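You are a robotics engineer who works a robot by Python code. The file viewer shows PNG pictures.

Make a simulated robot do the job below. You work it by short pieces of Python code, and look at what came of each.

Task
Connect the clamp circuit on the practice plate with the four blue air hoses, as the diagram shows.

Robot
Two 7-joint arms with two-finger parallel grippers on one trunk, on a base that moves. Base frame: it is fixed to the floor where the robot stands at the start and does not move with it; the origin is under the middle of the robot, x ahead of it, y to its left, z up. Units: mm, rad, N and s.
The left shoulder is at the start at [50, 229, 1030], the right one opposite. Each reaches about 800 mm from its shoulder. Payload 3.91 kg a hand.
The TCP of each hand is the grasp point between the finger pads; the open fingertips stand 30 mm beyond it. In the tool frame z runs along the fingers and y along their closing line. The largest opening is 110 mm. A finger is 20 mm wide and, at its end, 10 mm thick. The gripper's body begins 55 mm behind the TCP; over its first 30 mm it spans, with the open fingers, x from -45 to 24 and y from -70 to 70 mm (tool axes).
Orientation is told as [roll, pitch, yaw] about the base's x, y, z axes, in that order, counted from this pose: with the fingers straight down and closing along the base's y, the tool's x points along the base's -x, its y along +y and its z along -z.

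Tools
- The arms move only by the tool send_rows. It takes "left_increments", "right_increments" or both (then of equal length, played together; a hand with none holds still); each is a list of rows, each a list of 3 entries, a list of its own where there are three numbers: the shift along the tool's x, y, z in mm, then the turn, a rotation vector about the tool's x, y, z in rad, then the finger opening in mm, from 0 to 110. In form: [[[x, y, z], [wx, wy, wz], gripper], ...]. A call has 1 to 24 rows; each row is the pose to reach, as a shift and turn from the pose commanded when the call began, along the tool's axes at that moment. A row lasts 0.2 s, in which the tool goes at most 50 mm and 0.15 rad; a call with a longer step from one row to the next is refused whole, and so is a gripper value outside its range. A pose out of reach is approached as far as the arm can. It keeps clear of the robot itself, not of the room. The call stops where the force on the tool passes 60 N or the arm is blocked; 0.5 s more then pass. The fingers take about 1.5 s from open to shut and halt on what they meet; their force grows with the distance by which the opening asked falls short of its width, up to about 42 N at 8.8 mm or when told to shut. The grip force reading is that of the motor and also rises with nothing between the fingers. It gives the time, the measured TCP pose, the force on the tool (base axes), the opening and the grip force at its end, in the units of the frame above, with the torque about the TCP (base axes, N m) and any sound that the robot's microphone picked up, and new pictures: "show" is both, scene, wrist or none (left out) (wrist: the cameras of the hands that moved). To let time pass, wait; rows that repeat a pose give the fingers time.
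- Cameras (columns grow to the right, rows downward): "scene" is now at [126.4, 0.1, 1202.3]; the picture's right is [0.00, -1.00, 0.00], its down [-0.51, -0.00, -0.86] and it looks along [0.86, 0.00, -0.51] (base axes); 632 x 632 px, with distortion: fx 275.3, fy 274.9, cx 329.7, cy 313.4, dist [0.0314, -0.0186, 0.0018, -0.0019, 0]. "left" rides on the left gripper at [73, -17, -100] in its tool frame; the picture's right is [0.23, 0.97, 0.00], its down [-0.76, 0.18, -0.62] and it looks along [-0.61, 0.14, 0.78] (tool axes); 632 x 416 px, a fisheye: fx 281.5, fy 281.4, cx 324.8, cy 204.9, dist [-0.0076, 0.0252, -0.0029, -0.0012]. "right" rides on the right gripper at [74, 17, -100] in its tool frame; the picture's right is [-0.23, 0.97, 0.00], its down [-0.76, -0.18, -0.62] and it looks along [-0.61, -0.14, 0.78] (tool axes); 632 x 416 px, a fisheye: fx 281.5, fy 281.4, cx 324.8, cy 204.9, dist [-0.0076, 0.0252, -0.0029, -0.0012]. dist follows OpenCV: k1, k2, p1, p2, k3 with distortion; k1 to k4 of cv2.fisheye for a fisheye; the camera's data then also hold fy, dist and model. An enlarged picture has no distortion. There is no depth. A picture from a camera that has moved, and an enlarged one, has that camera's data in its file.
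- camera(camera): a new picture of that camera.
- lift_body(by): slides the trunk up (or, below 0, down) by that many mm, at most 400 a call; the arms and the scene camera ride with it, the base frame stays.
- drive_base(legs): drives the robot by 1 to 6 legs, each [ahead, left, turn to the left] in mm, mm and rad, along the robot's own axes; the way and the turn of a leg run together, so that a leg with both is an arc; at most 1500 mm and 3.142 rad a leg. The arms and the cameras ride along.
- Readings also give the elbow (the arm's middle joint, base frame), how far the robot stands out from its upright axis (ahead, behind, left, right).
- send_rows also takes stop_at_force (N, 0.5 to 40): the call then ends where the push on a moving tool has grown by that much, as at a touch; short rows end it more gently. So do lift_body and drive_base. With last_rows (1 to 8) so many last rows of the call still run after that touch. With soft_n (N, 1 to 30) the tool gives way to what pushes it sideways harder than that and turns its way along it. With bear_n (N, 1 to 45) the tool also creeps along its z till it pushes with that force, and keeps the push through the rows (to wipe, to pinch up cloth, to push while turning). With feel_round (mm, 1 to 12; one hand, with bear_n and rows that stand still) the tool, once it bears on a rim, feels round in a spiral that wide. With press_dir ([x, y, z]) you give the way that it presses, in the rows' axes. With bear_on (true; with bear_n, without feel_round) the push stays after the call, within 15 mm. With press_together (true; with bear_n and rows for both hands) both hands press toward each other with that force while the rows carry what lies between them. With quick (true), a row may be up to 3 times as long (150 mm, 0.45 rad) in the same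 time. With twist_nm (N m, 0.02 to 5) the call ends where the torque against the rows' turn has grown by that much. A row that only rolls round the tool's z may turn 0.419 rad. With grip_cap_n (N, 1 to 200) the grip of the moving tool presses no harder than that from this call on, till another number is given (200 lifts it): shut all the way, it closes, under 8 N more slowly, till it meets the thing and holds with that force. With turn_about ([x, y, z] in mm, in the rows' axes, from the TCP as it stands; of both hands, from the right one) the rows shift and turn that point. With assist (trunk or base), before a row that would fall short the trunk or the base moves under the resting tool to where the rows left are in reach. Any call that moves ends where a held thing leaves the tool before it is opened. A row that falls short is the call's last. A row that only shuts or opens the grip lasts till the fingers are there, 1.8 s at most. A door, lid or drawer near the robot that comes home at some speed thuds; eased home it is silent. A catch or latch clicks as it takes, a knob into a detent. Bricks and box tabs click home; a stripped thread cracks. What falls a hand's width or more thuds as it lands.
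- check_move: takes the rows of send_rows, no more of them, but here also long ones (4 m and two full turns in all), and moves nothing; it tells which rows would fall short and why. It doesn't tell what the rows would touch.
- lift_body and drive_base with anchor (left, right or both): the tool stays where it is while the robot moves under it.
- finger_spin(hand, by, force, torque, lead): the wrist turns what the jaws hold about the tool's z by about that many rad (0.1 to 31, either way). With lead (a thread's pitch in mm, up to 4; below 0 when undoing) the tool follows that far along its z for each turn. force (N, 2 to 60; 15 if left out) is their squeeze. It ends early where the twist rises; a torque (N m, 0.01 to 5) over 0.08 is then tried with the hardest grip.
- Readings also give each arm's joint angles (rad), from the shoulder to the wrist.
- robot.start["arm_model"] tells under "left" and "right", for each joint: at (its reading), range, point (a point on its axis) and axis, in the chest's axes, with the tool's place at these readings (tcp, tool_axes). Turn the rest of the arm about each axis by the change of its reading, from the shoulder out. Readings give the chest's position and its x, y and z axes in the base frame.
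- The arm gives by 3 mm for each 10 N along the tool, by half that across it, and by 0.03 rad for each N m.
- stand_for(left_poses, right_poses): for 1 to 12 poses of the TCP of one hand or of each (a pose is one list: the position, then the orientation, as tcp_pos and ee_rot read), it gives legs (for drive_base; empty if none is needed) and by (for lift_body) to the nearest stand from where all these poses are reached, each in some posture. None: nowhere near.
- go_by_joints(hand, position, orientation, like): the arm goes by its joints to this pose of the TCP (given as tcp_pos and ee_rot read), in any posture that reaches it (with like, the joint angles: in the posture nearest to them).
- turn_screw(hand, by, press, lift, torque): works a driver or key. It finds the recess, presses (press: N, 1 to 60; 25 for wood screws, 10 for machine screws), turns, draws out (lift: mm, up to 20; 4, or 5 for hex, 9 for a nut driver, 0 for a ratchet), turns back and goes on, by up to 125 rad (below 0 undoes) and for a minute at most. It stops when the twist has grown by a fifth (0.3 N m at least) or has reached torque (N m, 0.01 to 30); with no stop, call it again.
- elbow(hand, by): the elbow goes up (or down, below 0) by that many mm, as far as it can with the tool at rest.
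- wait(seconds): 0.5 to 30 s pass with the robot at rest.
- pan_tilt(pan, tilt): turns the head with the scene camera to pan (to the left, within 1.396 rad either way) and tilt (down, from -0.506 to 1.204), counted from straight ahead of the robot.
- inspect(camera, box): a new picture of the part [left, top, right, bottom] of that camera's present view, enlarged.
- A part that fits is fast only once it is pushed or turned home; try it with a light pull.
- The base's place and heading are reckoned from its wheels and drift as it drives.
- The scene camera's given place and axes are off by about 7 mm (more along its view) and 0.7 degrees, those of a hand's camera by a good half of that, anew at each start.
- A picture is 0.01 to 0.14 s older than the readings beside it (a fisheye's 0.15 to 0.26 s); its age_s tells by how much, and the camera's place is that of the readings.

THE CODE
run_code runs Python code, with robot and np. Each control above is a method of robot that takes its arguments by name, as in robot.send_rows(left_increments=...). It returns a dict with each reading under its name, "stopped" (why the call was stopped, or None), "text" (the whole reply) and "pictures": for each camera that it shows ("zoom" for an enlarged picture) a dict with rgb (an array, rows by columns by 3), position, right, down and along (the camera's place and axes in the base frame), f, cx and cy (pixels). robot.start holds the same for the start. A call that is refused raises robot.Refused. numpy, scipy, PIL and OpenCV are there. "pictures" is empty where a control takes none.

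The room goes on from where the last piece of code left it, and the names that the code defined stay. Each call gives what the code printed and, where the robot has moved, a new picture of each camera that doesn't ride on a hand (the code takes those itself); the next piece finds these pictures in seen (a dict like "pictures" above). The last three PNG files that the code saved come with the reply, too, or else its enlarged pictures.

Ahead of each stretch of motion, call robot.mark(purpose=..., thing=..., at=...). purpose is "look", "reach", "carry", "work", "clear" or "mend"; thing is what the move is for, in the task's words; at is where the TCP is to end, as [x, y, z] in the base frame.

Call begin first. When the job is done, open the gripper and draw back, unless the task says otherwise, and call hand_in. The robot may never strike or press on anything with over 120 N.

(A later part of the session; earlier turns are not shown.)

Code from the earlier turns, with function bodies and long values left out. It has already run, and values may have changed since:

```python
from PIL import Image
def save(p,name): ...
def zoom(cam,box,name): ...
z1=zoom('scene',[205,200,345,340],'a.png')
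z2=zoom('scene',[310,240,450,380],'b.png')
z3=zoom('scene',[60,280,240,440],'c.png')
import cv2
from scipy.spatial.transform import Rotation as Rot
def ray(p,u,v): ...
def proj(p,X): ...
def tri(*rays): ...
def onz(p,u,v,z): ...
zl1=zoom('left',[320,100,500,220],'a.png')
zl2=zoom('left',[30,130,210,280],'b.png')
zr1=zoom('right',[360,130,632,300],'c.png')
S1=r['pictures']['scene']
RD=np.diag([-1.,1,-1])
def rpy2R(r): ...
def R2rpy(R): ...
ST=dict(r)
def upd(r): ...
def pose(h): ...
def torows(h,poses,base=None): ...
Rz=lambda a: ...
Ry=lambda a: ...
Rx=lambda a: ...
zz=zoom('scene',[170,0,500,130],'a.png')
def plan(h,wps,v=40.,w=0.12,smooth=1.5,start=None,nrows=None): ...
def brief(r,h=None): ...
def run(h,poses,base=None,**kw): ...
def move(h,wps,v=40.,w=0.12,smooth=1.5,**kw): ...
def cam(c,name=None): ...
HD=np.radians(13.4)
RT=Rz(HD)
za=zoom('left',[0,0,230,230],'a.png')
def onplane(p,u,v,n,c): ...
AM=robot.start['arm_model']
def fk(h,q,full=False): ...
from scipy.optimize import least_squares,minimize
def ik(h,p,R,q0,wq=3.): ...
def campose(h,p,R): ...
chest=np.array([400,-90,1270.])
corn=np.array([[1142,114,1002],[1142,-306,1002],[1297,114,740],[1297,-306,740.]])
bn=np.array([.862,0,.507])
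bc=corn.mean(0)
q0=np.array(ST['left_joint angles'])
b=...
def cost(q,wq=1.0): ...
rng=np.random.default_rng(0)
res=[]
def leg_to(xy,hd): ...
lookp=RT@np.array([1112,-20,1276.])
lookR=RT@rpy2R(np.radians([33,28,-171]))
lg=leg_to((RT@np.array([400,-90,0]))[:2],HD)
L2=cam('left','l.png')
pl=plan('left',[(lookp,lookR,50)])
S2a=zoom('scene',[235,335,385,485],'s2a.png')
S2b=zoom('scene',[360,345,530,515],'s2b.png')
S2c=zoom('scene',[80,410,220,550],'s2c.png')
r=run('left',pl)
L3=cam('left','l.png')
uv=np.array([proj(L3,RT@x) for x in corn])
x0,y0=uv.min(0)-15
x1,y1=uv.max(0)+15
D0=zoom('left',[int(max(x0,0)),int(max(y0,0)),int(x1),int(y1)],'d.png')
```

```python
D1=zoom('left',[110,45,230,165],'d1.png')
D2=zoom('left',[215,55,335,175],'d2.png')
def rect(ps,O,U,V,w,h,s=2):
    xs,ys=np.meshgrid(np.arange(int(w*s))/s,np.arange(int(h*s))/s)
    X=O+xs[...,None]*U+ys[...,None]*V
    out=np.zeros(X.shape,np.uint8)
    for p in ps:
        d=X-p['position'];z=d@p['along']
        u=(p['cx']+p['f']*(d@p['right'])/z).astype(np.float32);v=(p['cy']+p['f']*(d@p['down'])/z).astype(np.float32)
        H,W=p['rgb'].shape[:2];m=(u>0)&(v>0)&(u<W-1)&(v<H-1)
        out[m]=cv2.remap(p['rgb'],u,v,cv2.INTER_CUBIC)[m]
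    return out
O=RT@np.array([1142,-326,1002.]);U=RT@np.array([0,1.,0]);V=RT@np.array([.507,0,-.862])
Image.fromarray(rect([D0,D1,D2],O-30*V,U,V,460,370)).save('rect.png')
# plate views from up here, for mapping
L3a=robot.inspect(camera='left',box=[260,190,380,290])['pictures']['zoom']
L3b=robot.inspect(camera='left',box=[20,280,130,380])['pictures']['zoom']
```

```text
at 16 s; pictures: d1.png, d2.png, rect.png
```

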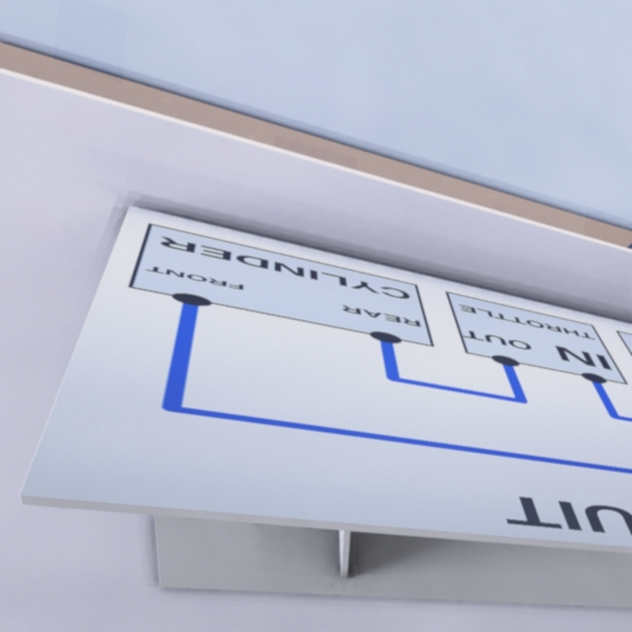

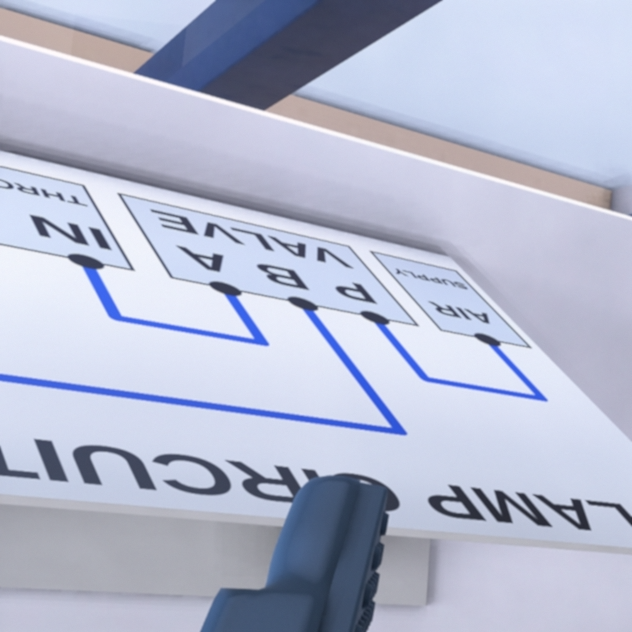

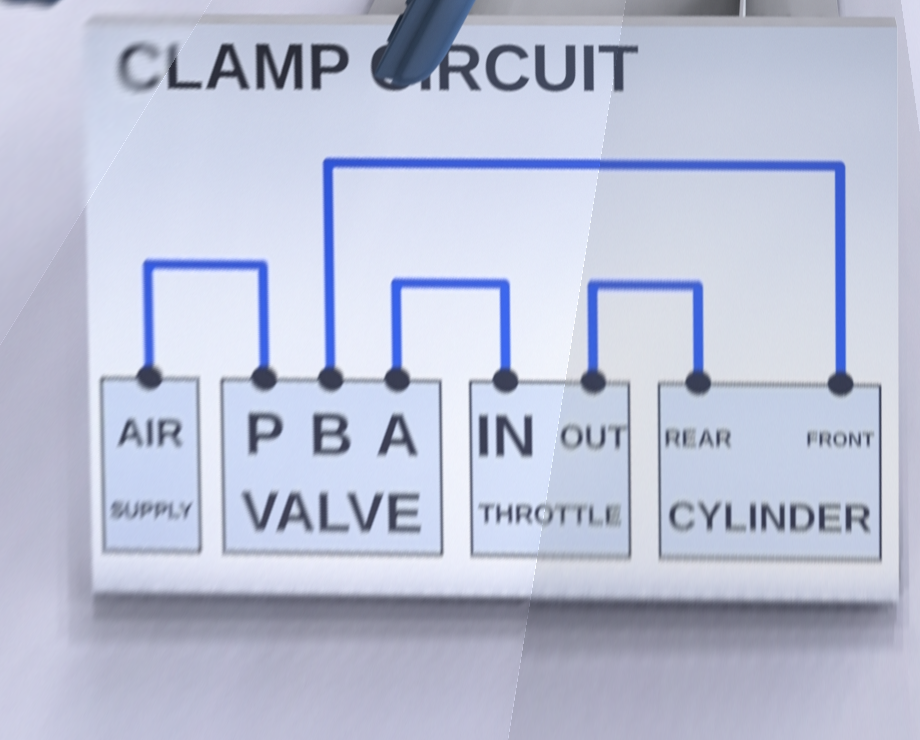

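View /workdir/runs/start0/s2a.png

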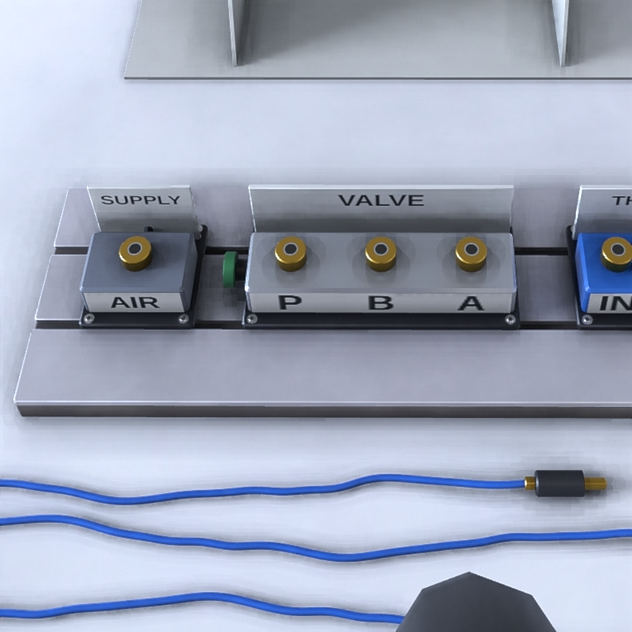

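View /workdir/runs/start0/s2b.png

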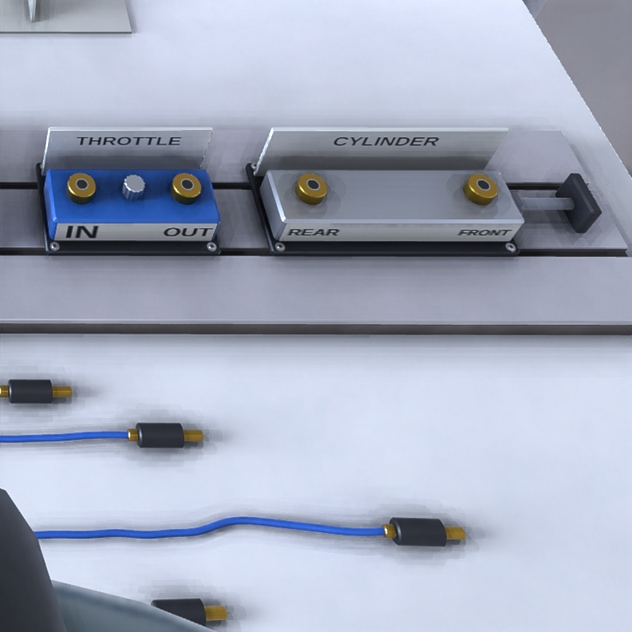

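```python
save(L3a,'a.png');save(L3b,'b.png')
OBS=[]  # (pic, camname, stand, point, uv, sigma)
def add(p,c,st,sig=1.5,**pts):
    q={k:v for k,v in p.items() if k!='rgb'}
    for k,uv in pts.items(): OBS.append((q,c,st,k,np.array(uv,float),sig))
add(z1,'scene',0,AIR=(152,457),P=(295,441),B=(375,433),A=(453,425),IN=(574,412),R1=(556,568))
add(z2,'scene',0,IN=(104,232),OUT=(200,222),REAR=(311,210),R1=(83,388),R2=(208,396),R3=(440,413),R4=(241,483))
add(z3,'scene',0,L1=(118,302),L2=(225,310),L3=(423,316),L4=(136,430))
add(zz,'scene',1,AIR=(63,226),P=(145,216),B=(192,210),A=(237,204),IN=(309,193),OUT=(368,186),REAR=(436,177),FRONT=(524,164),R1=(297,308),R2=(365,312),R3=(490,321),R4=(381,364))
add(S1,'scene',1,1.0,L4=(74,172),L3=(152,133),L2=(85,131),L1=(50,130))
add(zl1,'left',0,L4=(405,223),L3=(96,357),L1=(453,451))
add(zl2,'left',0,R4=(351,189),R3=(215,233),R2=(404,280),REAR=(332,419),FRONT=(219,419))
add(zr1,'right',0,L3=(433,238),L2=(583,216),R4=(37,331))
add(za,'left',2,1.0,L4=(375,139),L3=(373,230),L2=(422,163),L1=(464,108))
add(S2a,'scene',3,AIR=(134,249),P=(290,249),B=(381,249),A=(471,249),IN=(619,248),R1=(560,483))
add(S2b,'scene',3,IN=(80,184),OUT=(186,184),REAR=(313,184),FRONT=(483,185),R1=(30,391),R2=(160,435),R3=(418,532))
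add(S2c,'scene',3,L1=(151,180),L2=(272,231),L3=(514,317),L4=(124,502))
add(L2,'left',3,1.0,AIR=(296,97),P=(279,131),L3=(251,15),R4=(184,160),R3=(189,199),R2=(211,173),R1=(225,155))
def corr(p,e):
    q=dict(p);M=np.array([p['right'],p['down'],p['along']]).T
    q['position']=p['position']+M@e[:3];M=M@Rot.from_rotvec(e[3:]).as_matrix()
    q['right'],q['down'],q['along']=M.T;return q
names=sorted({o[3] for o in OBS})
X0={n:tri(*[ray(o[0],*o[4]) for o in OBS if o[3]==n])[0] for n in names}
def unpack(x):
    E=dict(scene=x[0:6],left=x[6:12],right=x[12:18]);b=x[18:21]
    return E,b,x[21],x[22],{n:x[23+3*i:26+3*i] for i,n in enumerate(names)}
def resid(x):
    E,b,zp,zs,X=unpack(x);r=[]
    for p,c,st,n,uv,s in OBS:
        Y=X[n]
        if st<3: Y=Rz(b[2])@(Y-[400,0,0])+[400+b[0],b[1],0]
        ss=np.hypot(s,p['f']*0.002)
        r+=list((proj(corr(p,E[c]),Y)-uv)/ss)
    r+=list(E['scene']/[4,4,6,.007,.007,.007])+list(E['left']/[2.5,2.5,3,.005,.005,.005])+list(E['right']/[2.5,2.5,3,.005,.005,.005])+list(b/[8,8,.01])
    for n in names: r.append((X[n][2]-(zp if n[0] in'LR' and len(n)==2 else zs))/.3)
    return np.array(r)
x0=np.r_[np.zeros(21),745,795,np.concatenate([X0[n] for n in names])]
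s=least_squares(resid,x0,loss='soft_l1');E,b_,zp,zs,X=unpack(s.x)
print(E,b_,zp,zs,np.sqrt(np.mean(s.fun**2)))
C=np.linalg.inv(s.jac.T@s.jac);print('sd zp,zs',np.sqrt(np.diag(C))[21:26])
for n in names: print(n,X[n],RT.T@X[n])
```

```text
{'scene': array([-7.042, -1.144, -9.96 , -0.001, -0.005,  0.002]), 'left': array([-1.235, -2.34 , -7.946, -0.003,  0.002,  0.002]), 'right': array([ 0.465,  0.293,  6.381, -0.001, -0.01 ,  0.001])} [-5.545  0.145  0.002] 755.1179217876993 807.7392479633941 0.5293998280887611
sd zp,zs [4.22  4.468 2.236 2.231 4.476]
A [909.614  87.185 807.732] [ 905.055 -125.99   807.732]
AIR [863.23  287.79  807.753] [906.424  79.903 807.753]
B [897.267 140.515 807.736] [905.404 -71.25  807.736]
FRONT [ 991.498 -267.712  807.753] [ 902.463 -490.201  807.753]
IN [930.348   0.685 807.745] [ 905.179 -214.94   807.745]
L1 [671.008 603.535 755.122] [792.609 431.599 755.122]
L2 [663.234 522.324 755.137] [766.225 354.401 755.137]
L3 [656.41  378.659 755.118] [726.294 216.229 755.118]
L4 [550.795 504.402 755.11 ] [652.694 363.024 755.11 ]
OUT [946.069 -69.964 807.733] [ 904.1   -287.309  807.733]
P [884.076 194.563 807.765] [905.097 -15.616 807.765]
R1 [806.305  15.129 755.114] [ 787.86  -172.143  755.114]
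R2 [798.16  -66.269 755.109] [ 761.073 -249.437  755.109]
R3 [ 778.711 -213.51   755.13 ] [ 708.03  -388.162  755.13 ]
R4 [705.632 -79.681 755.103] [ 667.956 -241.041  755.103]
REAR [ 965.891 -153.946  807.695] [ 903.919 -373.599  807.695]
at 16 s; pictures: a.png, b.png
```

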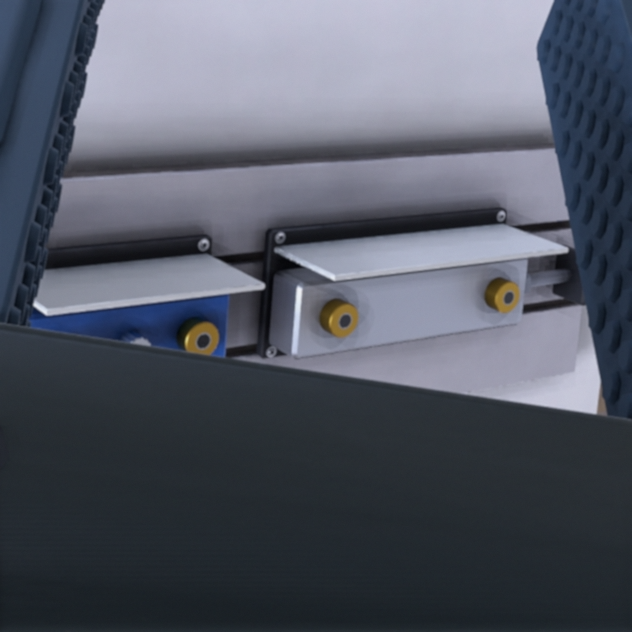

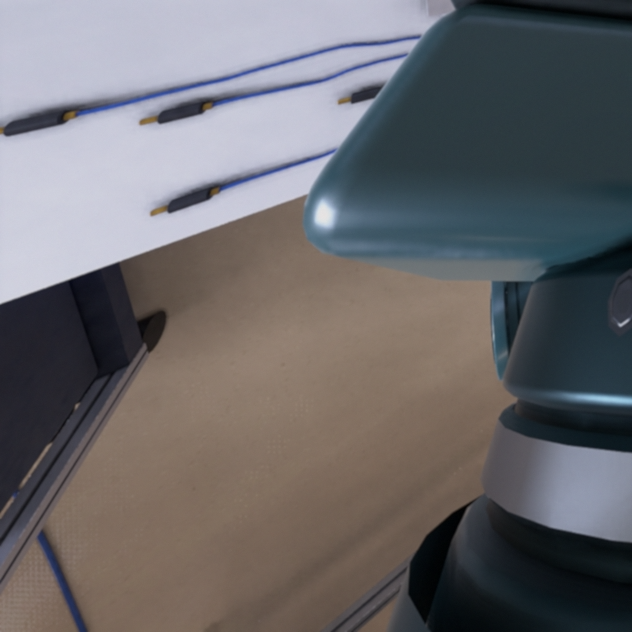

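```python
AL=np.radians(45)
DOWN=np.array([0,0,-1.])
def toolR(p,f,al=None):
    al=AL if al is None else al
    z=np.cos(al)*p+np.sin(al)*f;x=np.sin(al)*p-np.cos(al)*f
    return np.array([x,np.cross(z,x),z]).T
def gpose(c,p,f,a0=3.,h0=1.5,al=None):
    R=toolR(np.array(p,float),np.array(f,float),al)
    return np.array(c,float)+a0*np.array(p)-h0*np.array(f)-30*R[:,2],R
XT={n:RT.T@X[n] for n in names}
def margin(h,q):
    lo,hi=np.array(AM[h]['range']).T
    return np.minimum(q-lo,hi-q)
qL=np.array([1.841,0.757,-1.354,1.276,1.653,-1.5,0.557]);qR=np.array([1.7,0.579,-1.148,1.838,-1.318,1.5,-1.803])
def test(h,ch,pp,q0):
    q,e=ik(h,pp[0]-ch,pp[1],q0,1.);el=fk(h,q,True)[2][3]+ch
    return q,e,el
for ch in [np.array([400,-200,1060.]),np.array([360,-250,1060.])]:
    print('chest',ch)
    for n in['R1','R2','R3','R4']:
        q0_=qL.copy();q0_[6]=1.5
        q,e,el=test('left',ch,gpose(XT[n],[0,-1,0],DOWN),q0_);print('L',n,q.round(2),round(e,1),el.round())
    for n in['L1','L2','L3','L4']:
        q0_=qL.copy();q0_[6]=-1
        q,e,el=test('left',ch,gpose(XT[n],[0,1,0],DOWN),q0_);print('L',n,q.round(2),round(e,1),el.round())
    for n in['AIR','P','B','A','IN','OUT','REAR','FRONT']:
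        q,e,el=test('left',ch,gpose(XT[n]+[0,0,14],DOWN,[1,0,0]),qL);print('L',n,q.round(2),round(e,1),el.round())
    for n in['B','A','IN','OUT','REAR','FRONT']:
        q,e,el=test('right',ch,gpose(XT[n]+[0,0,14],DOWN,[1,0,0]),qR);print('R',n,q.round(2),round(e,1),el.round())
    for n in['R1','R2','R3','R4']:
        q0_=qR.copy();q0_[6]=-0.3
        q,e,el=test('right',ch,gpose(XT[n],[0,-1,0],DOWN),q0_);print('R',n,q.round(2),round(e,1),el.round())
    for c in([720,55,755],[690,150,755]):
        q0_=qR.copy();q0_[6]=-2.5
        q,e,el=test('right',ch,gpose(c,[0,1,0],DOWN),q0_);print('R',c,q.round(2),round(e,1),el.round())
        q0_=qL.copy();q0_[6]=-1
        q,e,el=test('left',ch,gpose(c,[0,1,0],DOWN),q0_);print('L',c,q.round(2),round(e,1),el.round())
Sc=corr(S2a,E['scene'])
for nm,uv,z in[('label base',(381,232),798),('comp front',(381,289),798),('plate front',(381,404),765),('plate back',(220,187),765)]: print(nm,RT.T@onz(Sc,*uv,z))
xb=(RT.T@onz(Sc,381,232,798))[0]
print('label top',RT.T@onplane(Sc,381,186,RT[:,0],xb))
```

```text
chest [ 400. -200. 1060.]
L R1 [ 1.14  0.83 -1.55  1.96  1.62 -0.72  2.51] 0.0 [654. 244. 966.]
L R2 [ 0.97  0.61 -1.39  1.99  1.29 -0.84  2.81] 0.0 [671. 190. 913.]
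L R3 [ 0.68  0.12 -1.22  1.85  0.85 -1.14  2.98] 0.0 [651.  46. 824.]
L R4 [ 0.66  0.65 -1.25  2.29  0.96 -1.01  2.98] 0.0 [612. 202. 860.]
L L1 [ 1.42  1.38 -1.87  1.62  0.75 -1.43 -1.08] 0.0 [ 526.  330. 1042.]
L L2 [ 1.41  1.38 -1.89  1.89  0.74 -1.62 -0.88] 0.0 [ 527.  329. 1042.]
L L3 [ 1.42  1.15 -1.96  2.19  0.87 -1.9  -0.44] 0.0 [ 591.  304. 1031.]
L L4 [ 1.27  1.71 -1.87  2.21  0.59 -1.58 -0.82] 0.0 [ 425.  339. 1061.]
L AIR [ 1.29  1.23 -1.57  2.19  0.6  -1.05  1.24] 0.0 [ 568.  314. 1026.]
L P [ 1.27  0.93 -1.55  2.2   0.52 -1.32  1.41] 0.0 [ 643.  265. 1000.]
L B [ 1.29  0.73 -1.57  2.15  0.51 -1.43  1.49] 0.0 [684. 222. 992.]
L A [ 1.32  0.54 -1.6   2.07  0.52 -1.52  1.57] 0.0 [717. 173. 991.]
L IN [ 1.37  0.24 -1.65  1.87  0.57 -1.57  1.67] 0.0 [749.  85. 999.]
L OUT [ 1.42  0.01 -1.7   1.65  0.63 -1.56  1.72] 0.0 [ 756.   11. 1011.]
L REAR [ 1.47 -0.29 -1.75  1.31  0.73 -1.48  1.72] 0.0 [ 740.  -78. 1027.]
L FRONT [ 1.28 -0.38 -1.57  1.18  0.49 -1.43  1.57] 72.5 [ 719. -105.  981.]
R B [ 1.54 -0.15 -1.82  1.5  -2.37  1.46 -1.34] 0.0 [ 753. -363. 1047.]
R A [ 1.52  0.03 -1.79  1.7  -2.43  1.5  -1.34] 0.0 [ 760. -419. 1040.]
R IN [ 1.46  0.33 -1.74  1.94 -2.53  1.51 -1.42] 0.0 [ 747. -511. 1024.]
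R OUT [ 1.4   0.59 -1.69  2.09 -2.59  1.46 -1.52] 0.0 [ 715. -584. 1012.]
R REAR [ 1.31  0.89 -1.59  2.19 -2.62  1.33 -1.69] 0.0 [ 653. -658. 1005.]
R FRONT [ 1.23  1.27 -1.51  2.2  -2.54  1.03 -1.93] 0.0 [ 556. -719. 1024.]
R R1 [ 1.47 -0.3  -1.94  1.31 -1.57  1.98 -2.98] 55.9 [ 739. -321. 1024.]
R R2 [ 1.49 -0.11 -1.97  1.55 -1.57  1.96 -2.98] 22.4 [ 755. -378. 1029.]
R R3 [ 1.56  0.29 -2.08  2.03 -1.66  1.89 -2.92] 0.0 [ 752. -501. 1046.]
R R4 [ 1.43 -0.16 -1.94  1.71 -1.49  1.99 -2.77] 0.0 [ 749. -361. 1011.]
R [720, 55, 755] [ 0.61 -0.14 -1.13  1.61 -2.39  1.19 -0.28] 0.0 [ 633. -369.  816.]
L [720, 55, 755] [ 1.48  0.57 -2.01  2.12  1.28 -1.99  0.07] 0.0 [ 719.  181. 1026.]
R [690, 150, 755] [ 0.76 -0.38 -1.33  1.29 -2.38  1.02 -0.12] 0.0 [ 647. -296.  860.]
L [690, 150, 755] [ 1.45  0.95 -2.05  2.31  1.02 -1.99 -0.11] 0.0 [ 642.  271. 1027.]
chest [ 360. -250. 1060.]
L R1 [ 1.18  0.89 -1.55  1.82  1.88 -0.78  2.21] 0.0 [604. 208. 981.]
L R2 [ 1.12  0.73 -1.51  1.9   1.59 -0.75  2.55] 0.0 [631. 171. 955.]
L R3 [ 0.88  0.31 -1.33  1.86  1.08 -0.97  2.95] 0.0 [645.  56. 872.]
L R4 [ 0.92  0.86 -1.43  2.23  1.24 -0.79  2.82] 0.0 [585. 200. 930.]
L L1 [ 1.44  1.26 -1.89  1.31  0.82 -1.29 -1.23] 0.0 [ 520.  269. 1039.]
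L L2 [ 1.44  1.32 -1.89  1.64  0.77 -1.48 -1.03] 0.0 [ 504.  274. 1041.]
L L3 [ 1.44  1.2  -1.93  2.02  0.82 -1.79 -0.64] 0.0 [ 537.  262. 1037.]
L L4 [ 1.31  1.66 -1.84  1.99  0.64 -1.47 -0.97] 0.0 [ 401.  290. 1057.]
L AIR [ 1.32  1.26 -1.56  2.    0.72 -0.89  1.06] 0.0 [ 521.  268. 1031.]
L P [ 1.28  1.02 -1.52  2.06  0.6  -1.13  1.26] 0.0 [ 582.  233. 1010.]
L B [ 1.29  0.85 -1.53  2.04  0.56 -1.26  1.35] 0.0 [ 620.  200. 1000.]
L A [ 1.31  0.68 -1.56  2.    0.55 -1.35  1.43] 0.0 [655. 159. 995.]
L IN [ 1.36  0.4  -1.61  1.85  0.56 -1.45  1.54] 0.0 [697.  80. 998.]
L OUT [ 1.4   0.16 -1.66  1.67  0.6  -1.47  1.61] 0.0 [ 714.   10. 1006.]
L REAR [ 1.45 -0.12 -1.72  1.38  0.68 -1.43  1.64] 0.0 [ 713.  -79. 1021.]
L FRONT [ 1.32 -0.38 -1.57  1.06  0.53 -1.39  1.5 ] 34.9 [ 681. -155.  990.]
R B [ 1.55 -0.34 -1.85  1.13 -2.29  1.31 -1.47] 0.0 [ 696. -358. 1048.]
R A [ 1.54 -0.14 -1.81  1.38 -2.36  1.37 -1.43] 0.0 [ 714. -416. 1045.]
R IN [ 1.5   0.16 -1.76  1.68 -2.46  1.41 -1.46] 0.0 [ 718. -508. 1033.]
R OUT [ 1.45  0.4  -1.71  1.86 -2.53  1.4  -1.53] 0.0 [ 701. -581. 1022.]
R REAR [ 1.38  0.68 -1.64  2.   -2.57  1.33 -1.66] 0.0 [ 658. -659. 1010.]
R FRONT [ 1.28  1.04 -1.52  2.07 -2.54  1.12 -1.89] 0.0 [ 577. -736. 1011.]
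R R1 [ 1.48 -0.38 -1.94  1.17 -1.58  1.94 -2.98] 97.9 [ 689. -346. 1028.]
R R2 [ 1.5  -0.23 -1.96  1.38 -1.57  1.95 -2.98] 58.8 [ 707. -391. 1031.]
R R3 [ 1.6   0.11 -2.09  1.82 -1.57  1.84 -2.98] 9.8 [ 720. -496. 1059.]
R R4 [ 1.45 -0.3  -1.95  1.41 -1.5   1.99 -2.96] 0.0 [ 697. -368. 1018.]
R [720, 55, 755] [ 0.81 -0.27 -1.21  1.28 -2.24  1.04 -0.31] 0.0 [ 627. -379.  862.]
L [720, 55, 755] [ 1.47  0.73 -1.97  2.05  1.13 -1.97 -0.18] 0.0 [ 652.  172. 1027.]
R [690, 150, 755] [ 1.06 -0.38 -1.57  1.14 -2.04  0.71 -0.06] 40.4 [ 655. -345.  924.]
L [690, 150, 755] [ 1.43  1.09 -1.97  2.18  0.9  -1.92 -0.39] 0.0 [ 567.  245. 1030.]
label base [923.852 -70.581 798.   ]
comp front [884.229 -70.938 798.   ]
plate front [829.27  -70.971 765.   ]
plate back [981.563  40.572 765.   ]
label top [923.852 -71.262 846.543]
at 16 s; pictures: none, as the robot has not moved
```

```python
def draw(p,pts,name,col=(255,0,0),s=1):
    im=p['rgb'].copy()
    if s!=1: im=cv2.resize(im,None,fx=s,fy=s,interpolation=cv2.INTER_CUBIC)
    for x in pts:
        u,v=(proj(p,x)+.5)*s-.5;cv2.drawMarker(im,(int(round(u)),int(round(v))),col,cv2.MARKER_CROSS,7,1)
    Image.fromarray(im).save(name)
def fpts(h):
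    p,R=pose(h);w=ST[h+'_gripper_width']/2
    return [p+R@np.array([x,s*(w+t),z]) for s in(-1,1) for x in(-10,10) for t in(0,10) for z in(30,0)]
FZL=zoom('left',[240,105,420,265],'a.png');draw(FZL,fpts('left'),'a.png',s=1.5)
FZS=zoom('scene',[370,190,540,310],'b.png');draw(FZS,fpts('right'),'b.png',s=1.5)
FZS2=zoom('scene',[235,100,335,200],'c.png');draw(FZS2,fpts('left'),'c.png',s=1.5)
```

```text
at 16 s; pictures: a.png, b.png, c.png
```

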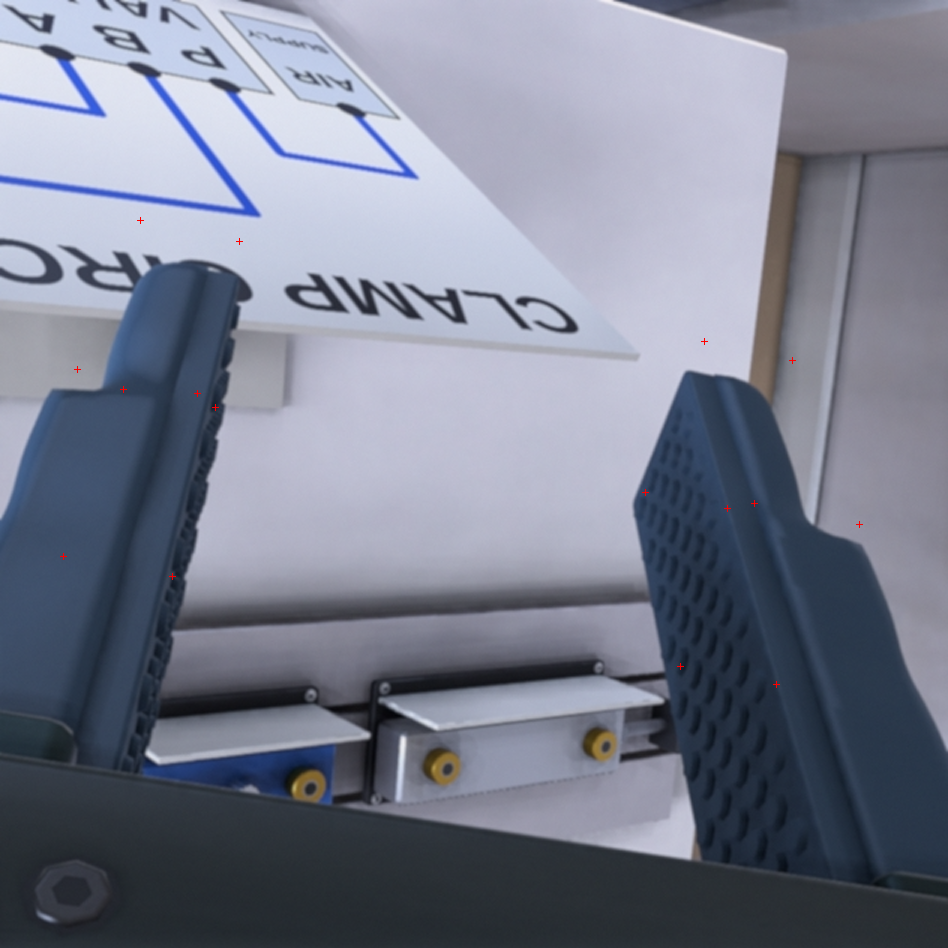

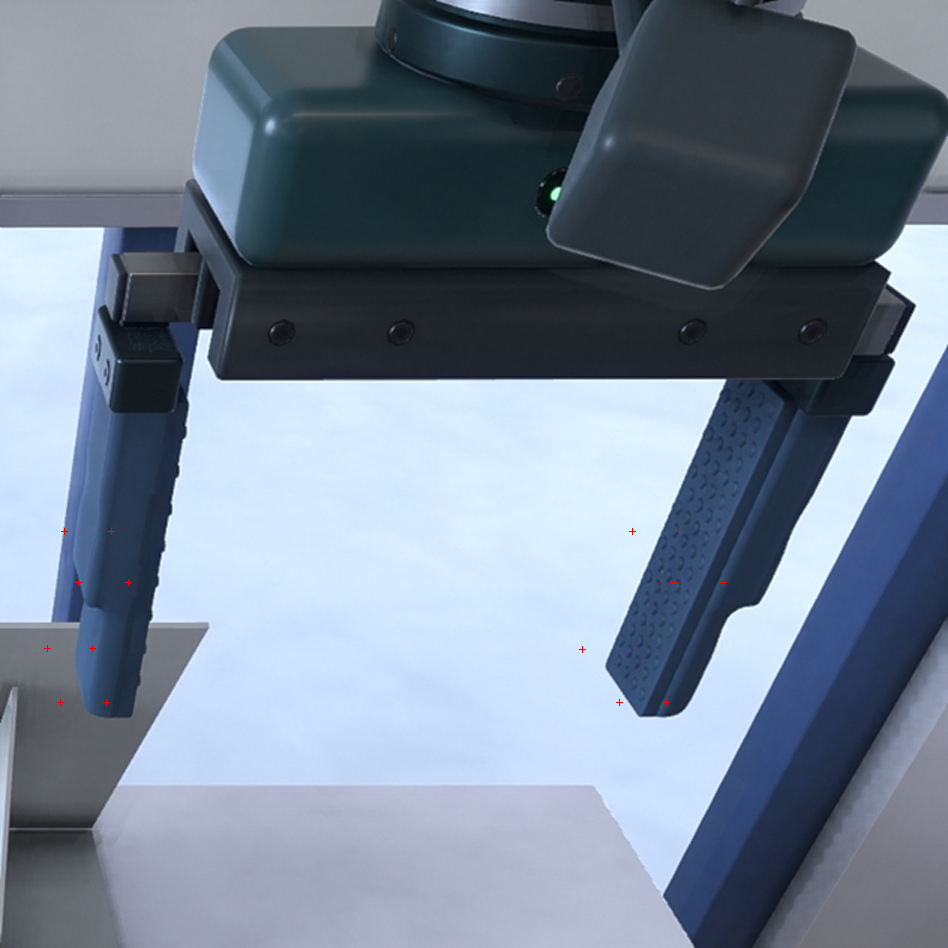

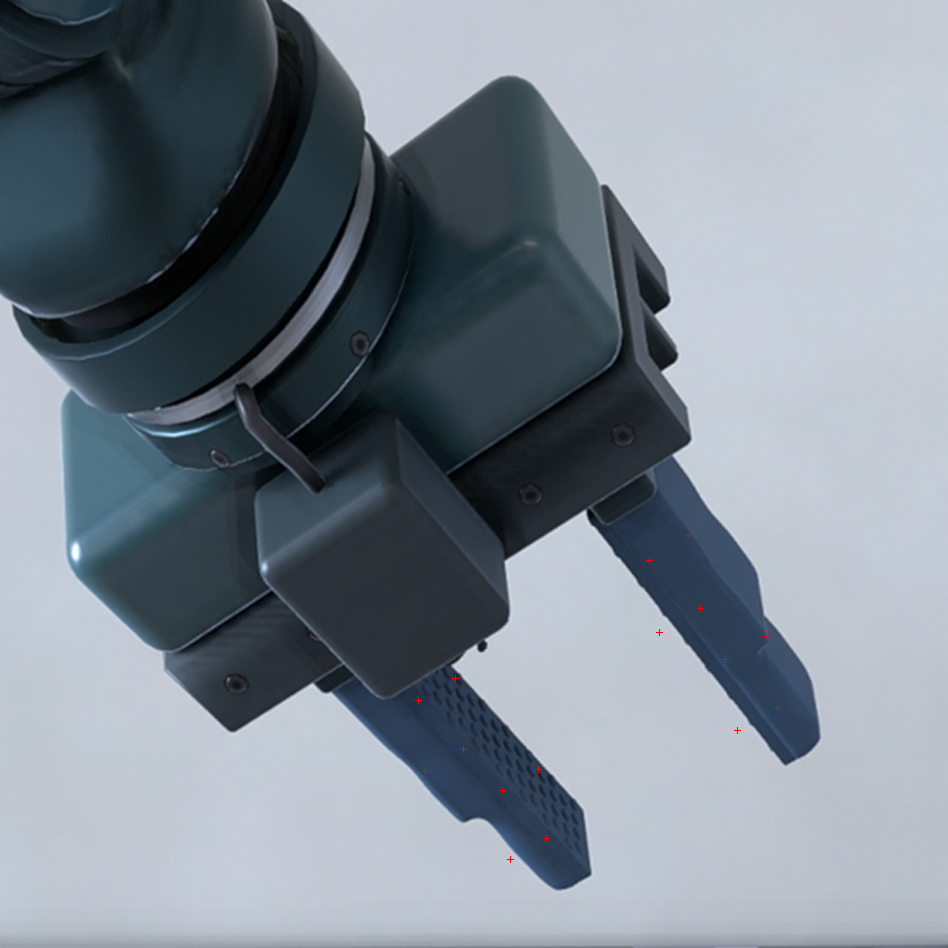

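```python
FZL2=zoom('left',[160,130,500,330],'a.png')
FZR=zoom('right',[120,100,300,320],'b.png')
FZR2=zoom('right',[380,100,560,300],'c.png')
PL=pose('left');PR=pose('right')
```

```text
at 16 s; pictures: a.png, b.png, c.png
```

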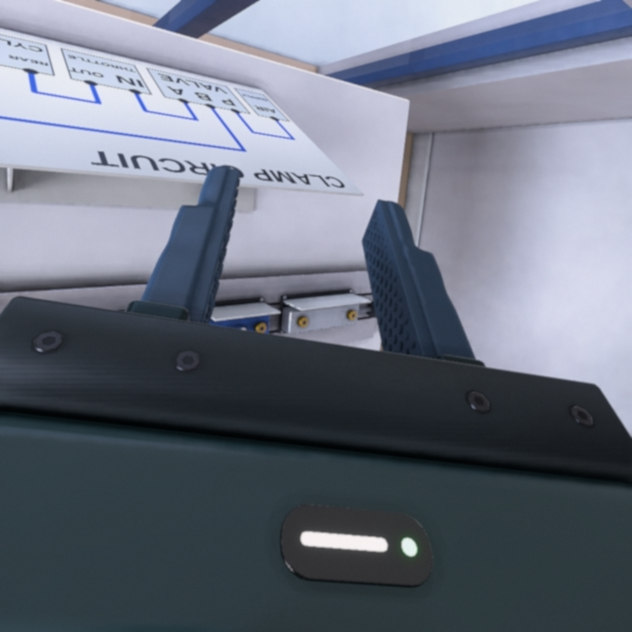

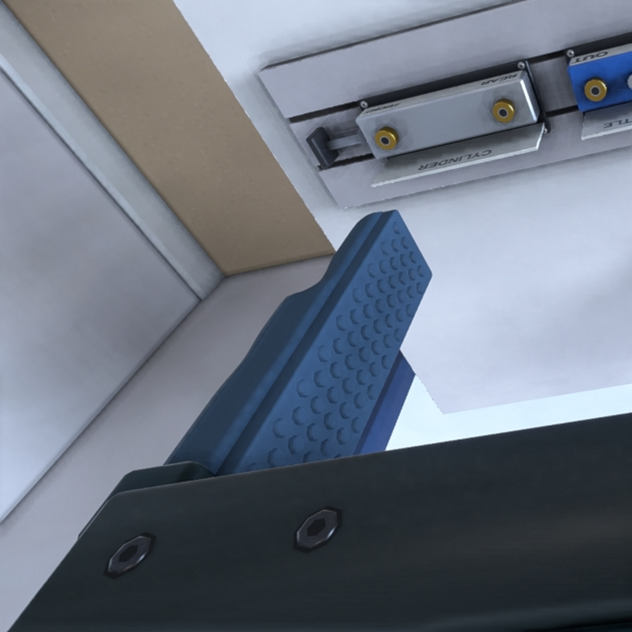

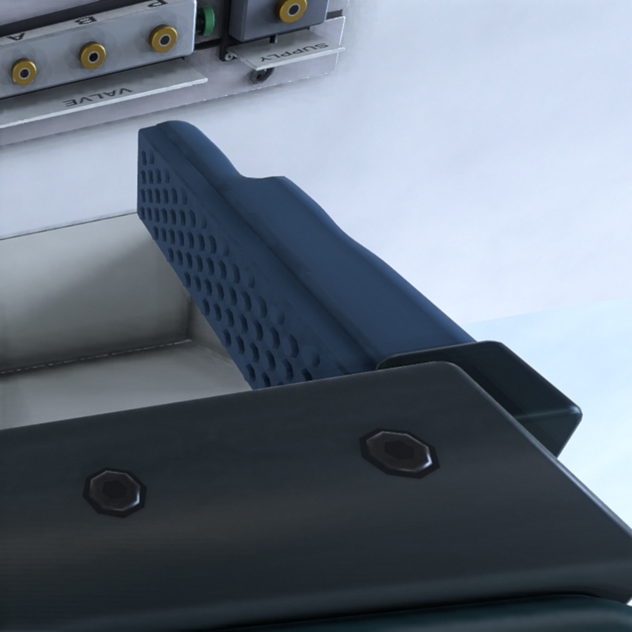

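```python
add(FZR,'right',3,FRONT=(385,140),REAR=(504,112),OUT=(595,90))
add(FZR2,'right',3,A=(25,73),B=(93,57),P=(165,39),AIR=(294,10))
add(L3a,'left',3,OUT=(204,340),REAR=(345,321),FRONT=(508,296))
add(L3b,'left',3,L1=(36,122),L2=(181,112),L4=(190,200))
TOBS=[] # pic, cam, handpose, kind, params, uv
def addt(p,c,hp,w,s=1.,**pts):
    q={k:v for k,v in p.items() if k!='rgb'}
    for k,uv in pts.items(): TOBS.append((q,c,hp,w,k,(np.array(uv,float)+.5)/s-.5))
# fPP: finger +y, corner +x ; sN2..: screws y=-b,-a,+a,+b
addt(FZL,'left',PL,49.6,1.5,fPP=(688,371),fPN=(634,503),fNP=(238,274))
addt(FZL2,'left',PL,49.6,1,s0=(47,342),s1=(187,360),s2=(478,401),s3=(581,415))
addt(FZS,'scene',PR,109.9,1.5,fNP=(641,716),fNN=(606,666),fPP=(133,716),s3=(281,332),s2=(401,332),s1=(692,331),s0=(813,331))
addt(FZS2,'scene',PL,49.6,1.5,fPN=(590,874),fPP=(583,811),fNN=(786,764))
addt(FZR,'right',PR,109.9,1,fNP=(397,209),fNN=(432,276),s0=(130,555),s1=(318,529))
addt(FZR2,'right',PR,109.9,1,fPP=(138,129),fPN=(137,214),s2=(115,493),s3=(399,453))
def tpoint(k,w,g):
    if k[0]=='f':
        sy=1 if k[1]=='P' else -1;sx=1 if k[2]=='P' else -1
        return np.array([sx*g[0],sy*(w/2+g[1]),g[2]])
    i=int(k[1]);return np.array([g[3],[-g[6],-g[5],g[5],g[6]][i],g[4]])
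g0=np.array([10,0,30,24,-65,28,50.])
for p,c,hp,w,k,uv in TOBS: print(c,k,uv,proj(p,hp[0]+hp[1]@tpoint(k,w,g0)))
```

```text
left fPP [458.5   247.167] [469.143 226.975]
left fPN [422.5   335.167] [429.518 327.791]
left fNP [158.5 182.5] [159.418 160.559]
left s0 [ 47. 342.] [-41.125 340.931]
left s1 [187. 360.] [143.529 366.844]
left s2 [478. 401.] [531.198 421.247]
left s3 [581. 415.] [658.068 439.05 ]
scene fNP [427.167 477.167] [412.529 467.942]
scene fNN [403.833 443.833] [388.133 432.227]
scene fPP [ 88.5   477.167] [ 70.76  467.784]
scene s3 [187.167 221.167] [153.921 196.089]
scene s2 [267.167 221.167] [241.783 196.152]
scene s1 [461.167 220.5  ] [465.368 196.311]
scene s0 [541.833 220.5  ] [553.179 196.374]
scene fPN [393.167 582.5  ] [490.843 486.257]
scene fPP [388.5 540.5] [483.476 439.385]
scene fNN [523.833 509.167] [364.121 558.389]
right fNP [397. 209.] [405.714 216.305]
right fNN [432. 276.] [440.505 280.974]
right s0 [130. 555.] [125.774 557.259]
right s1 [318. 529.] [311.126 531.888]
right fPP [138. 129.] [120.708 145.537]
right fPN [137. 214.] [120.453 227.799]
right s2 [115. 493.] [124.772 493.313]
right s3 [399. 453.] [402.997 455.23 ]
at 16 s; pictures: none, as the robot has not moved
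```

```python
TOBS=[t for t in TOBS if not(t[1]=='scene' and t[3]<60)]
addt(FZS2,'scene',PL,49.6,1.5,fNP=(590,874),fNN=(583,811),fPP=(786,764),s0=(236,684),s2=(530,494),s3=(623,435))
def BA(verbose=True,extra=None):
    global E,X,XT,GEO,ZP,ZS,names
    names=sorted({o[3] for o in OBS})
    sts=sorted({o[2] for o in OBS})
    X0={n:X[n] if n in X else tri(*[ray(o[0],*o[4]) for o in OBS if o[3]==n])[0] for n in names}
    N=len(names)
    def unpack(x):
        E=dict(scene=x[0:6],left=x[6:12],right=x[12:18])
        return E,x[18:21],x[21],x[22],x[23:30],{n:x[30+3*i:33+3*i] for i,n in enumerate(names)}
    def resid(x):
        E,b,zp,zs,g,X=unpack(x);r=[]
        for p,c,st,n,uv,s in OBS:
            Y=X[n]
            if st<3: Y=Rz(b[2])@(Y-[400,0,0])+[400+b[0],b[1],0]
            dist=np.linalg.norm(Y-p['position'])
            ss=np.sqrt(s**2+(p['f']*0.003)**2+(p['f']*0.7/dist)**2)
            r+=list((proj(corr(p,E[c]),Y)-uv)/ss)
        for p,c,hp,w,k,uv in TOBS:
            r+=list((proj(corr(p,E[c]),hp[0]+hp[1]@tpoint(k,w,g))-uv)/(1.5 if c!='scene' else 4))
        r+=list(E['scene']/[4,4,6,.007,.007,.007])+list(E['left']/[2.5,2.5,3,.005,.005,.005])+list(E['right']/[2.5,2.5,3,.005,.005,.005])+list(b/[8,8,.01])
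        r+=list((g-g0)/[1,.5,.5,3,10,10,10])
        for n in names: r.append((X[n][2]-(zp if n[0] in'LR' and n[1].isdigit() else zs))/.3)
        if extra: r+=list(extra(zp,zs,X))
        return np.array(r)
    x0=np.r_[np.zeros(21),750,800,g0,np.concatenate([X0[n] for n in names])]
    s=least_squares(resid,x0,loss='soft_l1',x_scale='jac');E,b_,ZP,ZS,GEO,X=unpack(s.x)
    XT={n:RT.T@X[n] for n in names}
    if verbose:
        print(E,b_,'\nzp,zs',ZP,ZS,'geo',GEO,'rms',np.sqrt(np.mean(s.fun**2)))
        C=np.linalg.inv(s.jac.T@s.jac);print('sd zp,zs',np.sqrt(np.diag(C))[21:23])
        for n in names: print(n,X[n].round(1),XT[n].round(1))
    return s
s=BA()
print(s.fun[2*len(OBS):2*len(OBS)+2*len(TOBS)].round(1))
```

```text
{'scene': array([ -7.507,  -1.551, -11.488,   0.004,  -0.007,   0.001]), 'left': array([ -0.11 ,  -1.592, -10.605,  -0.005,   0.003,   0.   ]), 'right': array([ 0.392,  1.568,  5.766, -0.   , -0.005,  0.002])} [-6.706 -0.416  0.003] 
zp,zs 760.112383299993 813.6783800920841 geo [  9.638   0.839  29.902  22.363 -63.455  25.596  46.676] rms 3.1123594844513103
sd zp,zs [1.734 1.942]
A [909.6  89.2 813.7] [ 905.5 -124.1  813.7]
AIR [863.5 289.1 813.7] [907.   81.1 813.7]
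B [897.3 142.1 813.7] [905.8 -69.8 813.7]
FRONT [ 991.5 -263.6  813.7] [ 903.5 -486.2  813.7]
IN [930.3   3.1 813.7] [ 905.7 -212.6  813.7]
L1 [671.4 604.5 760.1] [793.2 432.4 760.1]
L2 [663.8 523.4 760.1] [767.  355.3 760.1]
L3 [656.9 379.9 760.1] [727.1 217.3 760.1]
L4 [551.3 504.9 760.1] [653.3 363.4 760.1]
OUT [945.9 -67.8 813.7] [ 904.4 -285.2  813.7]
P [884.1 196.  813.7] [905.5 -14.2 813.7]
R1 [807.4  17.5 760.1] [ 789.4 -170.1  760.1]
R2 [799.  -63.5 760.1] [ 762.6 -247.   760.1]
R3 [ 779.8 -210.2  760.1] [ 709.8 -385.2  760.1]
R4 [706.1 -76.8 760.1] [ 669.1 -238.4  760.1]
REAR [ 965.2 -150.7  813.7] [ 904.  -370.2  813.7]
[  0.3  -0.7   0.8   0.4   1.7   0.6  -0.1  -1.4  -0.7  -0.2  -0.7   0.1  -0.2   0.6   0.1   0.1   0.1  -0.    0.5   0.2  -0.1   0.6  -0.1   0.5
   0.2   0.6   0.2   0.5  -1.    0.1  -0.5  -1.2   0.3   0.2   0.2   0.3  -0.4   0.2  -0.5  -0.3   0.   -0.4   0.1   0.2   0.4  -9.7   2.9  11.7
  -0.5  -9.7   0.1 -26.4  -1.  -27.2  -1.4 -27.6]
at 16 s; pictures: none, as the robot has not moved
```

```python
TOBS=[t for t in TOBS if not(t[1]=='scene' and t[3]<60)]
addt(FZS2,'scene',PL,49.6,1.5,fNN=(590,874),fNP=(583,811),fPN=(786,764))
s=BA()
print(np.abs(s.fun).max())
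def T2B(pp): return RT@pp[0],RT@pp[1]
def cz(p,c): return corr(p,E[c])
print('hose2 near R1',RT.T@onz(cz(S2a,'scene'),560,538,ZP-5),RT.T@onz(cz(S2a,'scene'),480,542,ZP-5))
for nm,uv in dict(tip=(607,484),front=(585,483),rear=(536,483),collar=(525,483)).items(): print(nm,RT.T@onz(cz(S2a,'scene'),*uv,ZP))
for uv in[(265,575),(385,490),(508,615),(385,697)]:
    o,d=ray(cz(FZS2,'scene'),uv[0]/1.5,uv[1]/1.5);o=PL[1].T@(o-PL[0]);d=PL[1].T@d
    print(o+d*(-45-o[0])/d[0],o+d*(-55-o[0])/d[0])
# way to the first plug, seen with the trunk still high
pg=gpose(XT['R1'],[0,-1,0],DOWN)
pre=T2B((pg[0]+[0,0,70+190],pg[1]))
mid1=(RT@np.array([960,40,1230.]),RT@Rz(np.radians(-90))@Rx(0)@RD)
mid2=(RT@np.array([860,-40,1160.]),RT@Rz(0)@Ry(np.radians(-15))@RD)
pl=plan('left',[(*mid1,40),(*mid2,30),(*pre,27)],v=45,w=.14)
print(len(pl))
for i in(0,):
    c=robot.check_move(left_increments=torows('left',pl[1::2]+[pl[-1]]));print(c['text'])
def simq(h,poses,chest=None,q=None):
    q=np.array(ST[h+'_joint angles']) if q is None else q
    cp=np.array(ST['chest position']) if chest is None else chest;CA=np.array(ST['chest axes']).T
    out=[]
    for p,R,*_ in poses:
        q,e=ik(h,CA.T@(p-cp),CA.T@R,q,1.);out.append((q,e))
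    return out
print(ST['chest axes'])
for q,e in simq('left',pl)[::3]: print(q.round(2),round(e,1))
```

```text
{'scene': array([ -6.664,  -2.684, -10.755,   0.   ,  -0.007,   0.002]), 'left': array([  0.11 ,  -1.406, -10.339,  -0.003,   0.003,   0.002]), 'right': array([ 0.322,  1.7  ,  5.812,  0.001, -0.006,  0.002])} [-6.196  0.097  0.001] 
zp,zs 757.8417825953766 810.4134108063593 geo [  9.676   0.832  29.929  22.928 -63.877  25.275  46.073] rms 0.49750818846831935
sd zp,zs [1.364 1.452]
A [909.9  88.6 810.4] [ 905.7 -124.6  810.4]
AIR [863.8 289.2 810.4] [907.3  81.1 810.4]
B [897.6 141.7 810.4] [906.  -70.1 810.4]
FRONT [ 992.  -265.6  810.4] [ 903.4 -488.3  810.4]
IN [930.6   2.3 810.4] [ 905.8 -213.5  810.4]
L1 [671.2 605.6 757.8] [793.3 433.5 757.8]
L2 [663.5 524.2 757.9] [766.9 356.1 757.9]
L3 [656.5 380.2 757.8] [726.7 217.7 757.8]
L4 [550.6 505.6 757.8] [652.8 364.2 757.8]
OUT [946.2 -68.9 810.4] [ 904.5 -286.3  810.4]
P [884.3 195.9 810.4] [905.7 -14.4 810.4]
R1 [806.7  16.6 757.8] [ 788.6 -170.8  757.8]
R2 [798.5 -64.6 757.8] [ 761.8 -247.9  757.8]
R3 [ 779.2 -211.6  757.8] [ 709.  -386.4  757.8]
R4 [705.8 -78.1 757.8] [ 668.5 -239.5  757.8]
REAR [ 965.7 -152.   810.4] [ 904.2 -371.7  810.4]
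3.446388699440057
hose2 near R1 [ 761.415 -168.658  752.842] [ 759.472 -124.624  752.842]
tip [ 788.076 -197.501  757.842]
front [ 788.66  -185.181  757.842]
rear [ 788.741 -157.566  757.842]
collar [ 788.759 -151.365  757.842]
[-45.    -14.988 -93.93 ] [ -55.      -9.801 -100.599]
[-45.     12.95  -94.726] [ -55.      17.47  -101.376]
[-45.     14.979 -61.918] [-55.     19.45  -69.352]
[-45.    -14.606 -61.014] [-55.     -9.427 -68.47 ]
38
left hand would fall short: row 13, 14, 15, 16, 17, 18, 19, 20 (row 13: joint 7 at its end (1 is at the shoulder); short by 9.0 mm and 1.92 rad; another posture of the arm reaches the last pose; with assist the robot looks for a place from which the rows are in reach)
[[0.9739, 0.227, 0.0], [-0.227, 0.9739, 0.0001], [0.0, -0.0001, 1.0]]
[ 1.79  0.16 -1.45  0.58  1.8  -1.16 -2.67] 0.0
[ 1.86  0.28 -1.58  0.88  1.71 -1.23 -2.06] 0.0
[ 1.91  0.31 -1.66  1.    1.71 -1.4  -1.59] 0.0
[ 1.94  0.32 -1.71  1.05  1.78 -1.57 -1.19] 0.0
[ 1.94  0.35 -1.73  1.1   1.89 -1.69 -0.8 ] 0.0
[ 1.96  0.43 -1.76  1.34  1.89 -1.56 -0.24] 0.0
[ 1.99  0.46 -1.8   1.55  1.85 -1.43  0.33] 0.0
[ 2.02  0.44 -1.86  1.71  1.77 -1.33  0.92] 0.0
[ 2.02  0.39 -1.89  1.78  1.76 -1.28  1.43] 0.0
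[ 1.93  0.39 -1.87  1.74  1.87 -1.19  1.72] 0.0
[ 1.83  0.41 -1.87  1.76  1.93 -1.02  2.02] 0.0
[ 1.74  0.45 -1.9   1.82  1.93 -0.77  2.35] 0.0
[ 1.69  0.44 -1.99  1.89  1.81 -0.44  2.77] 0.0
at 16 s; pictures: scene
```

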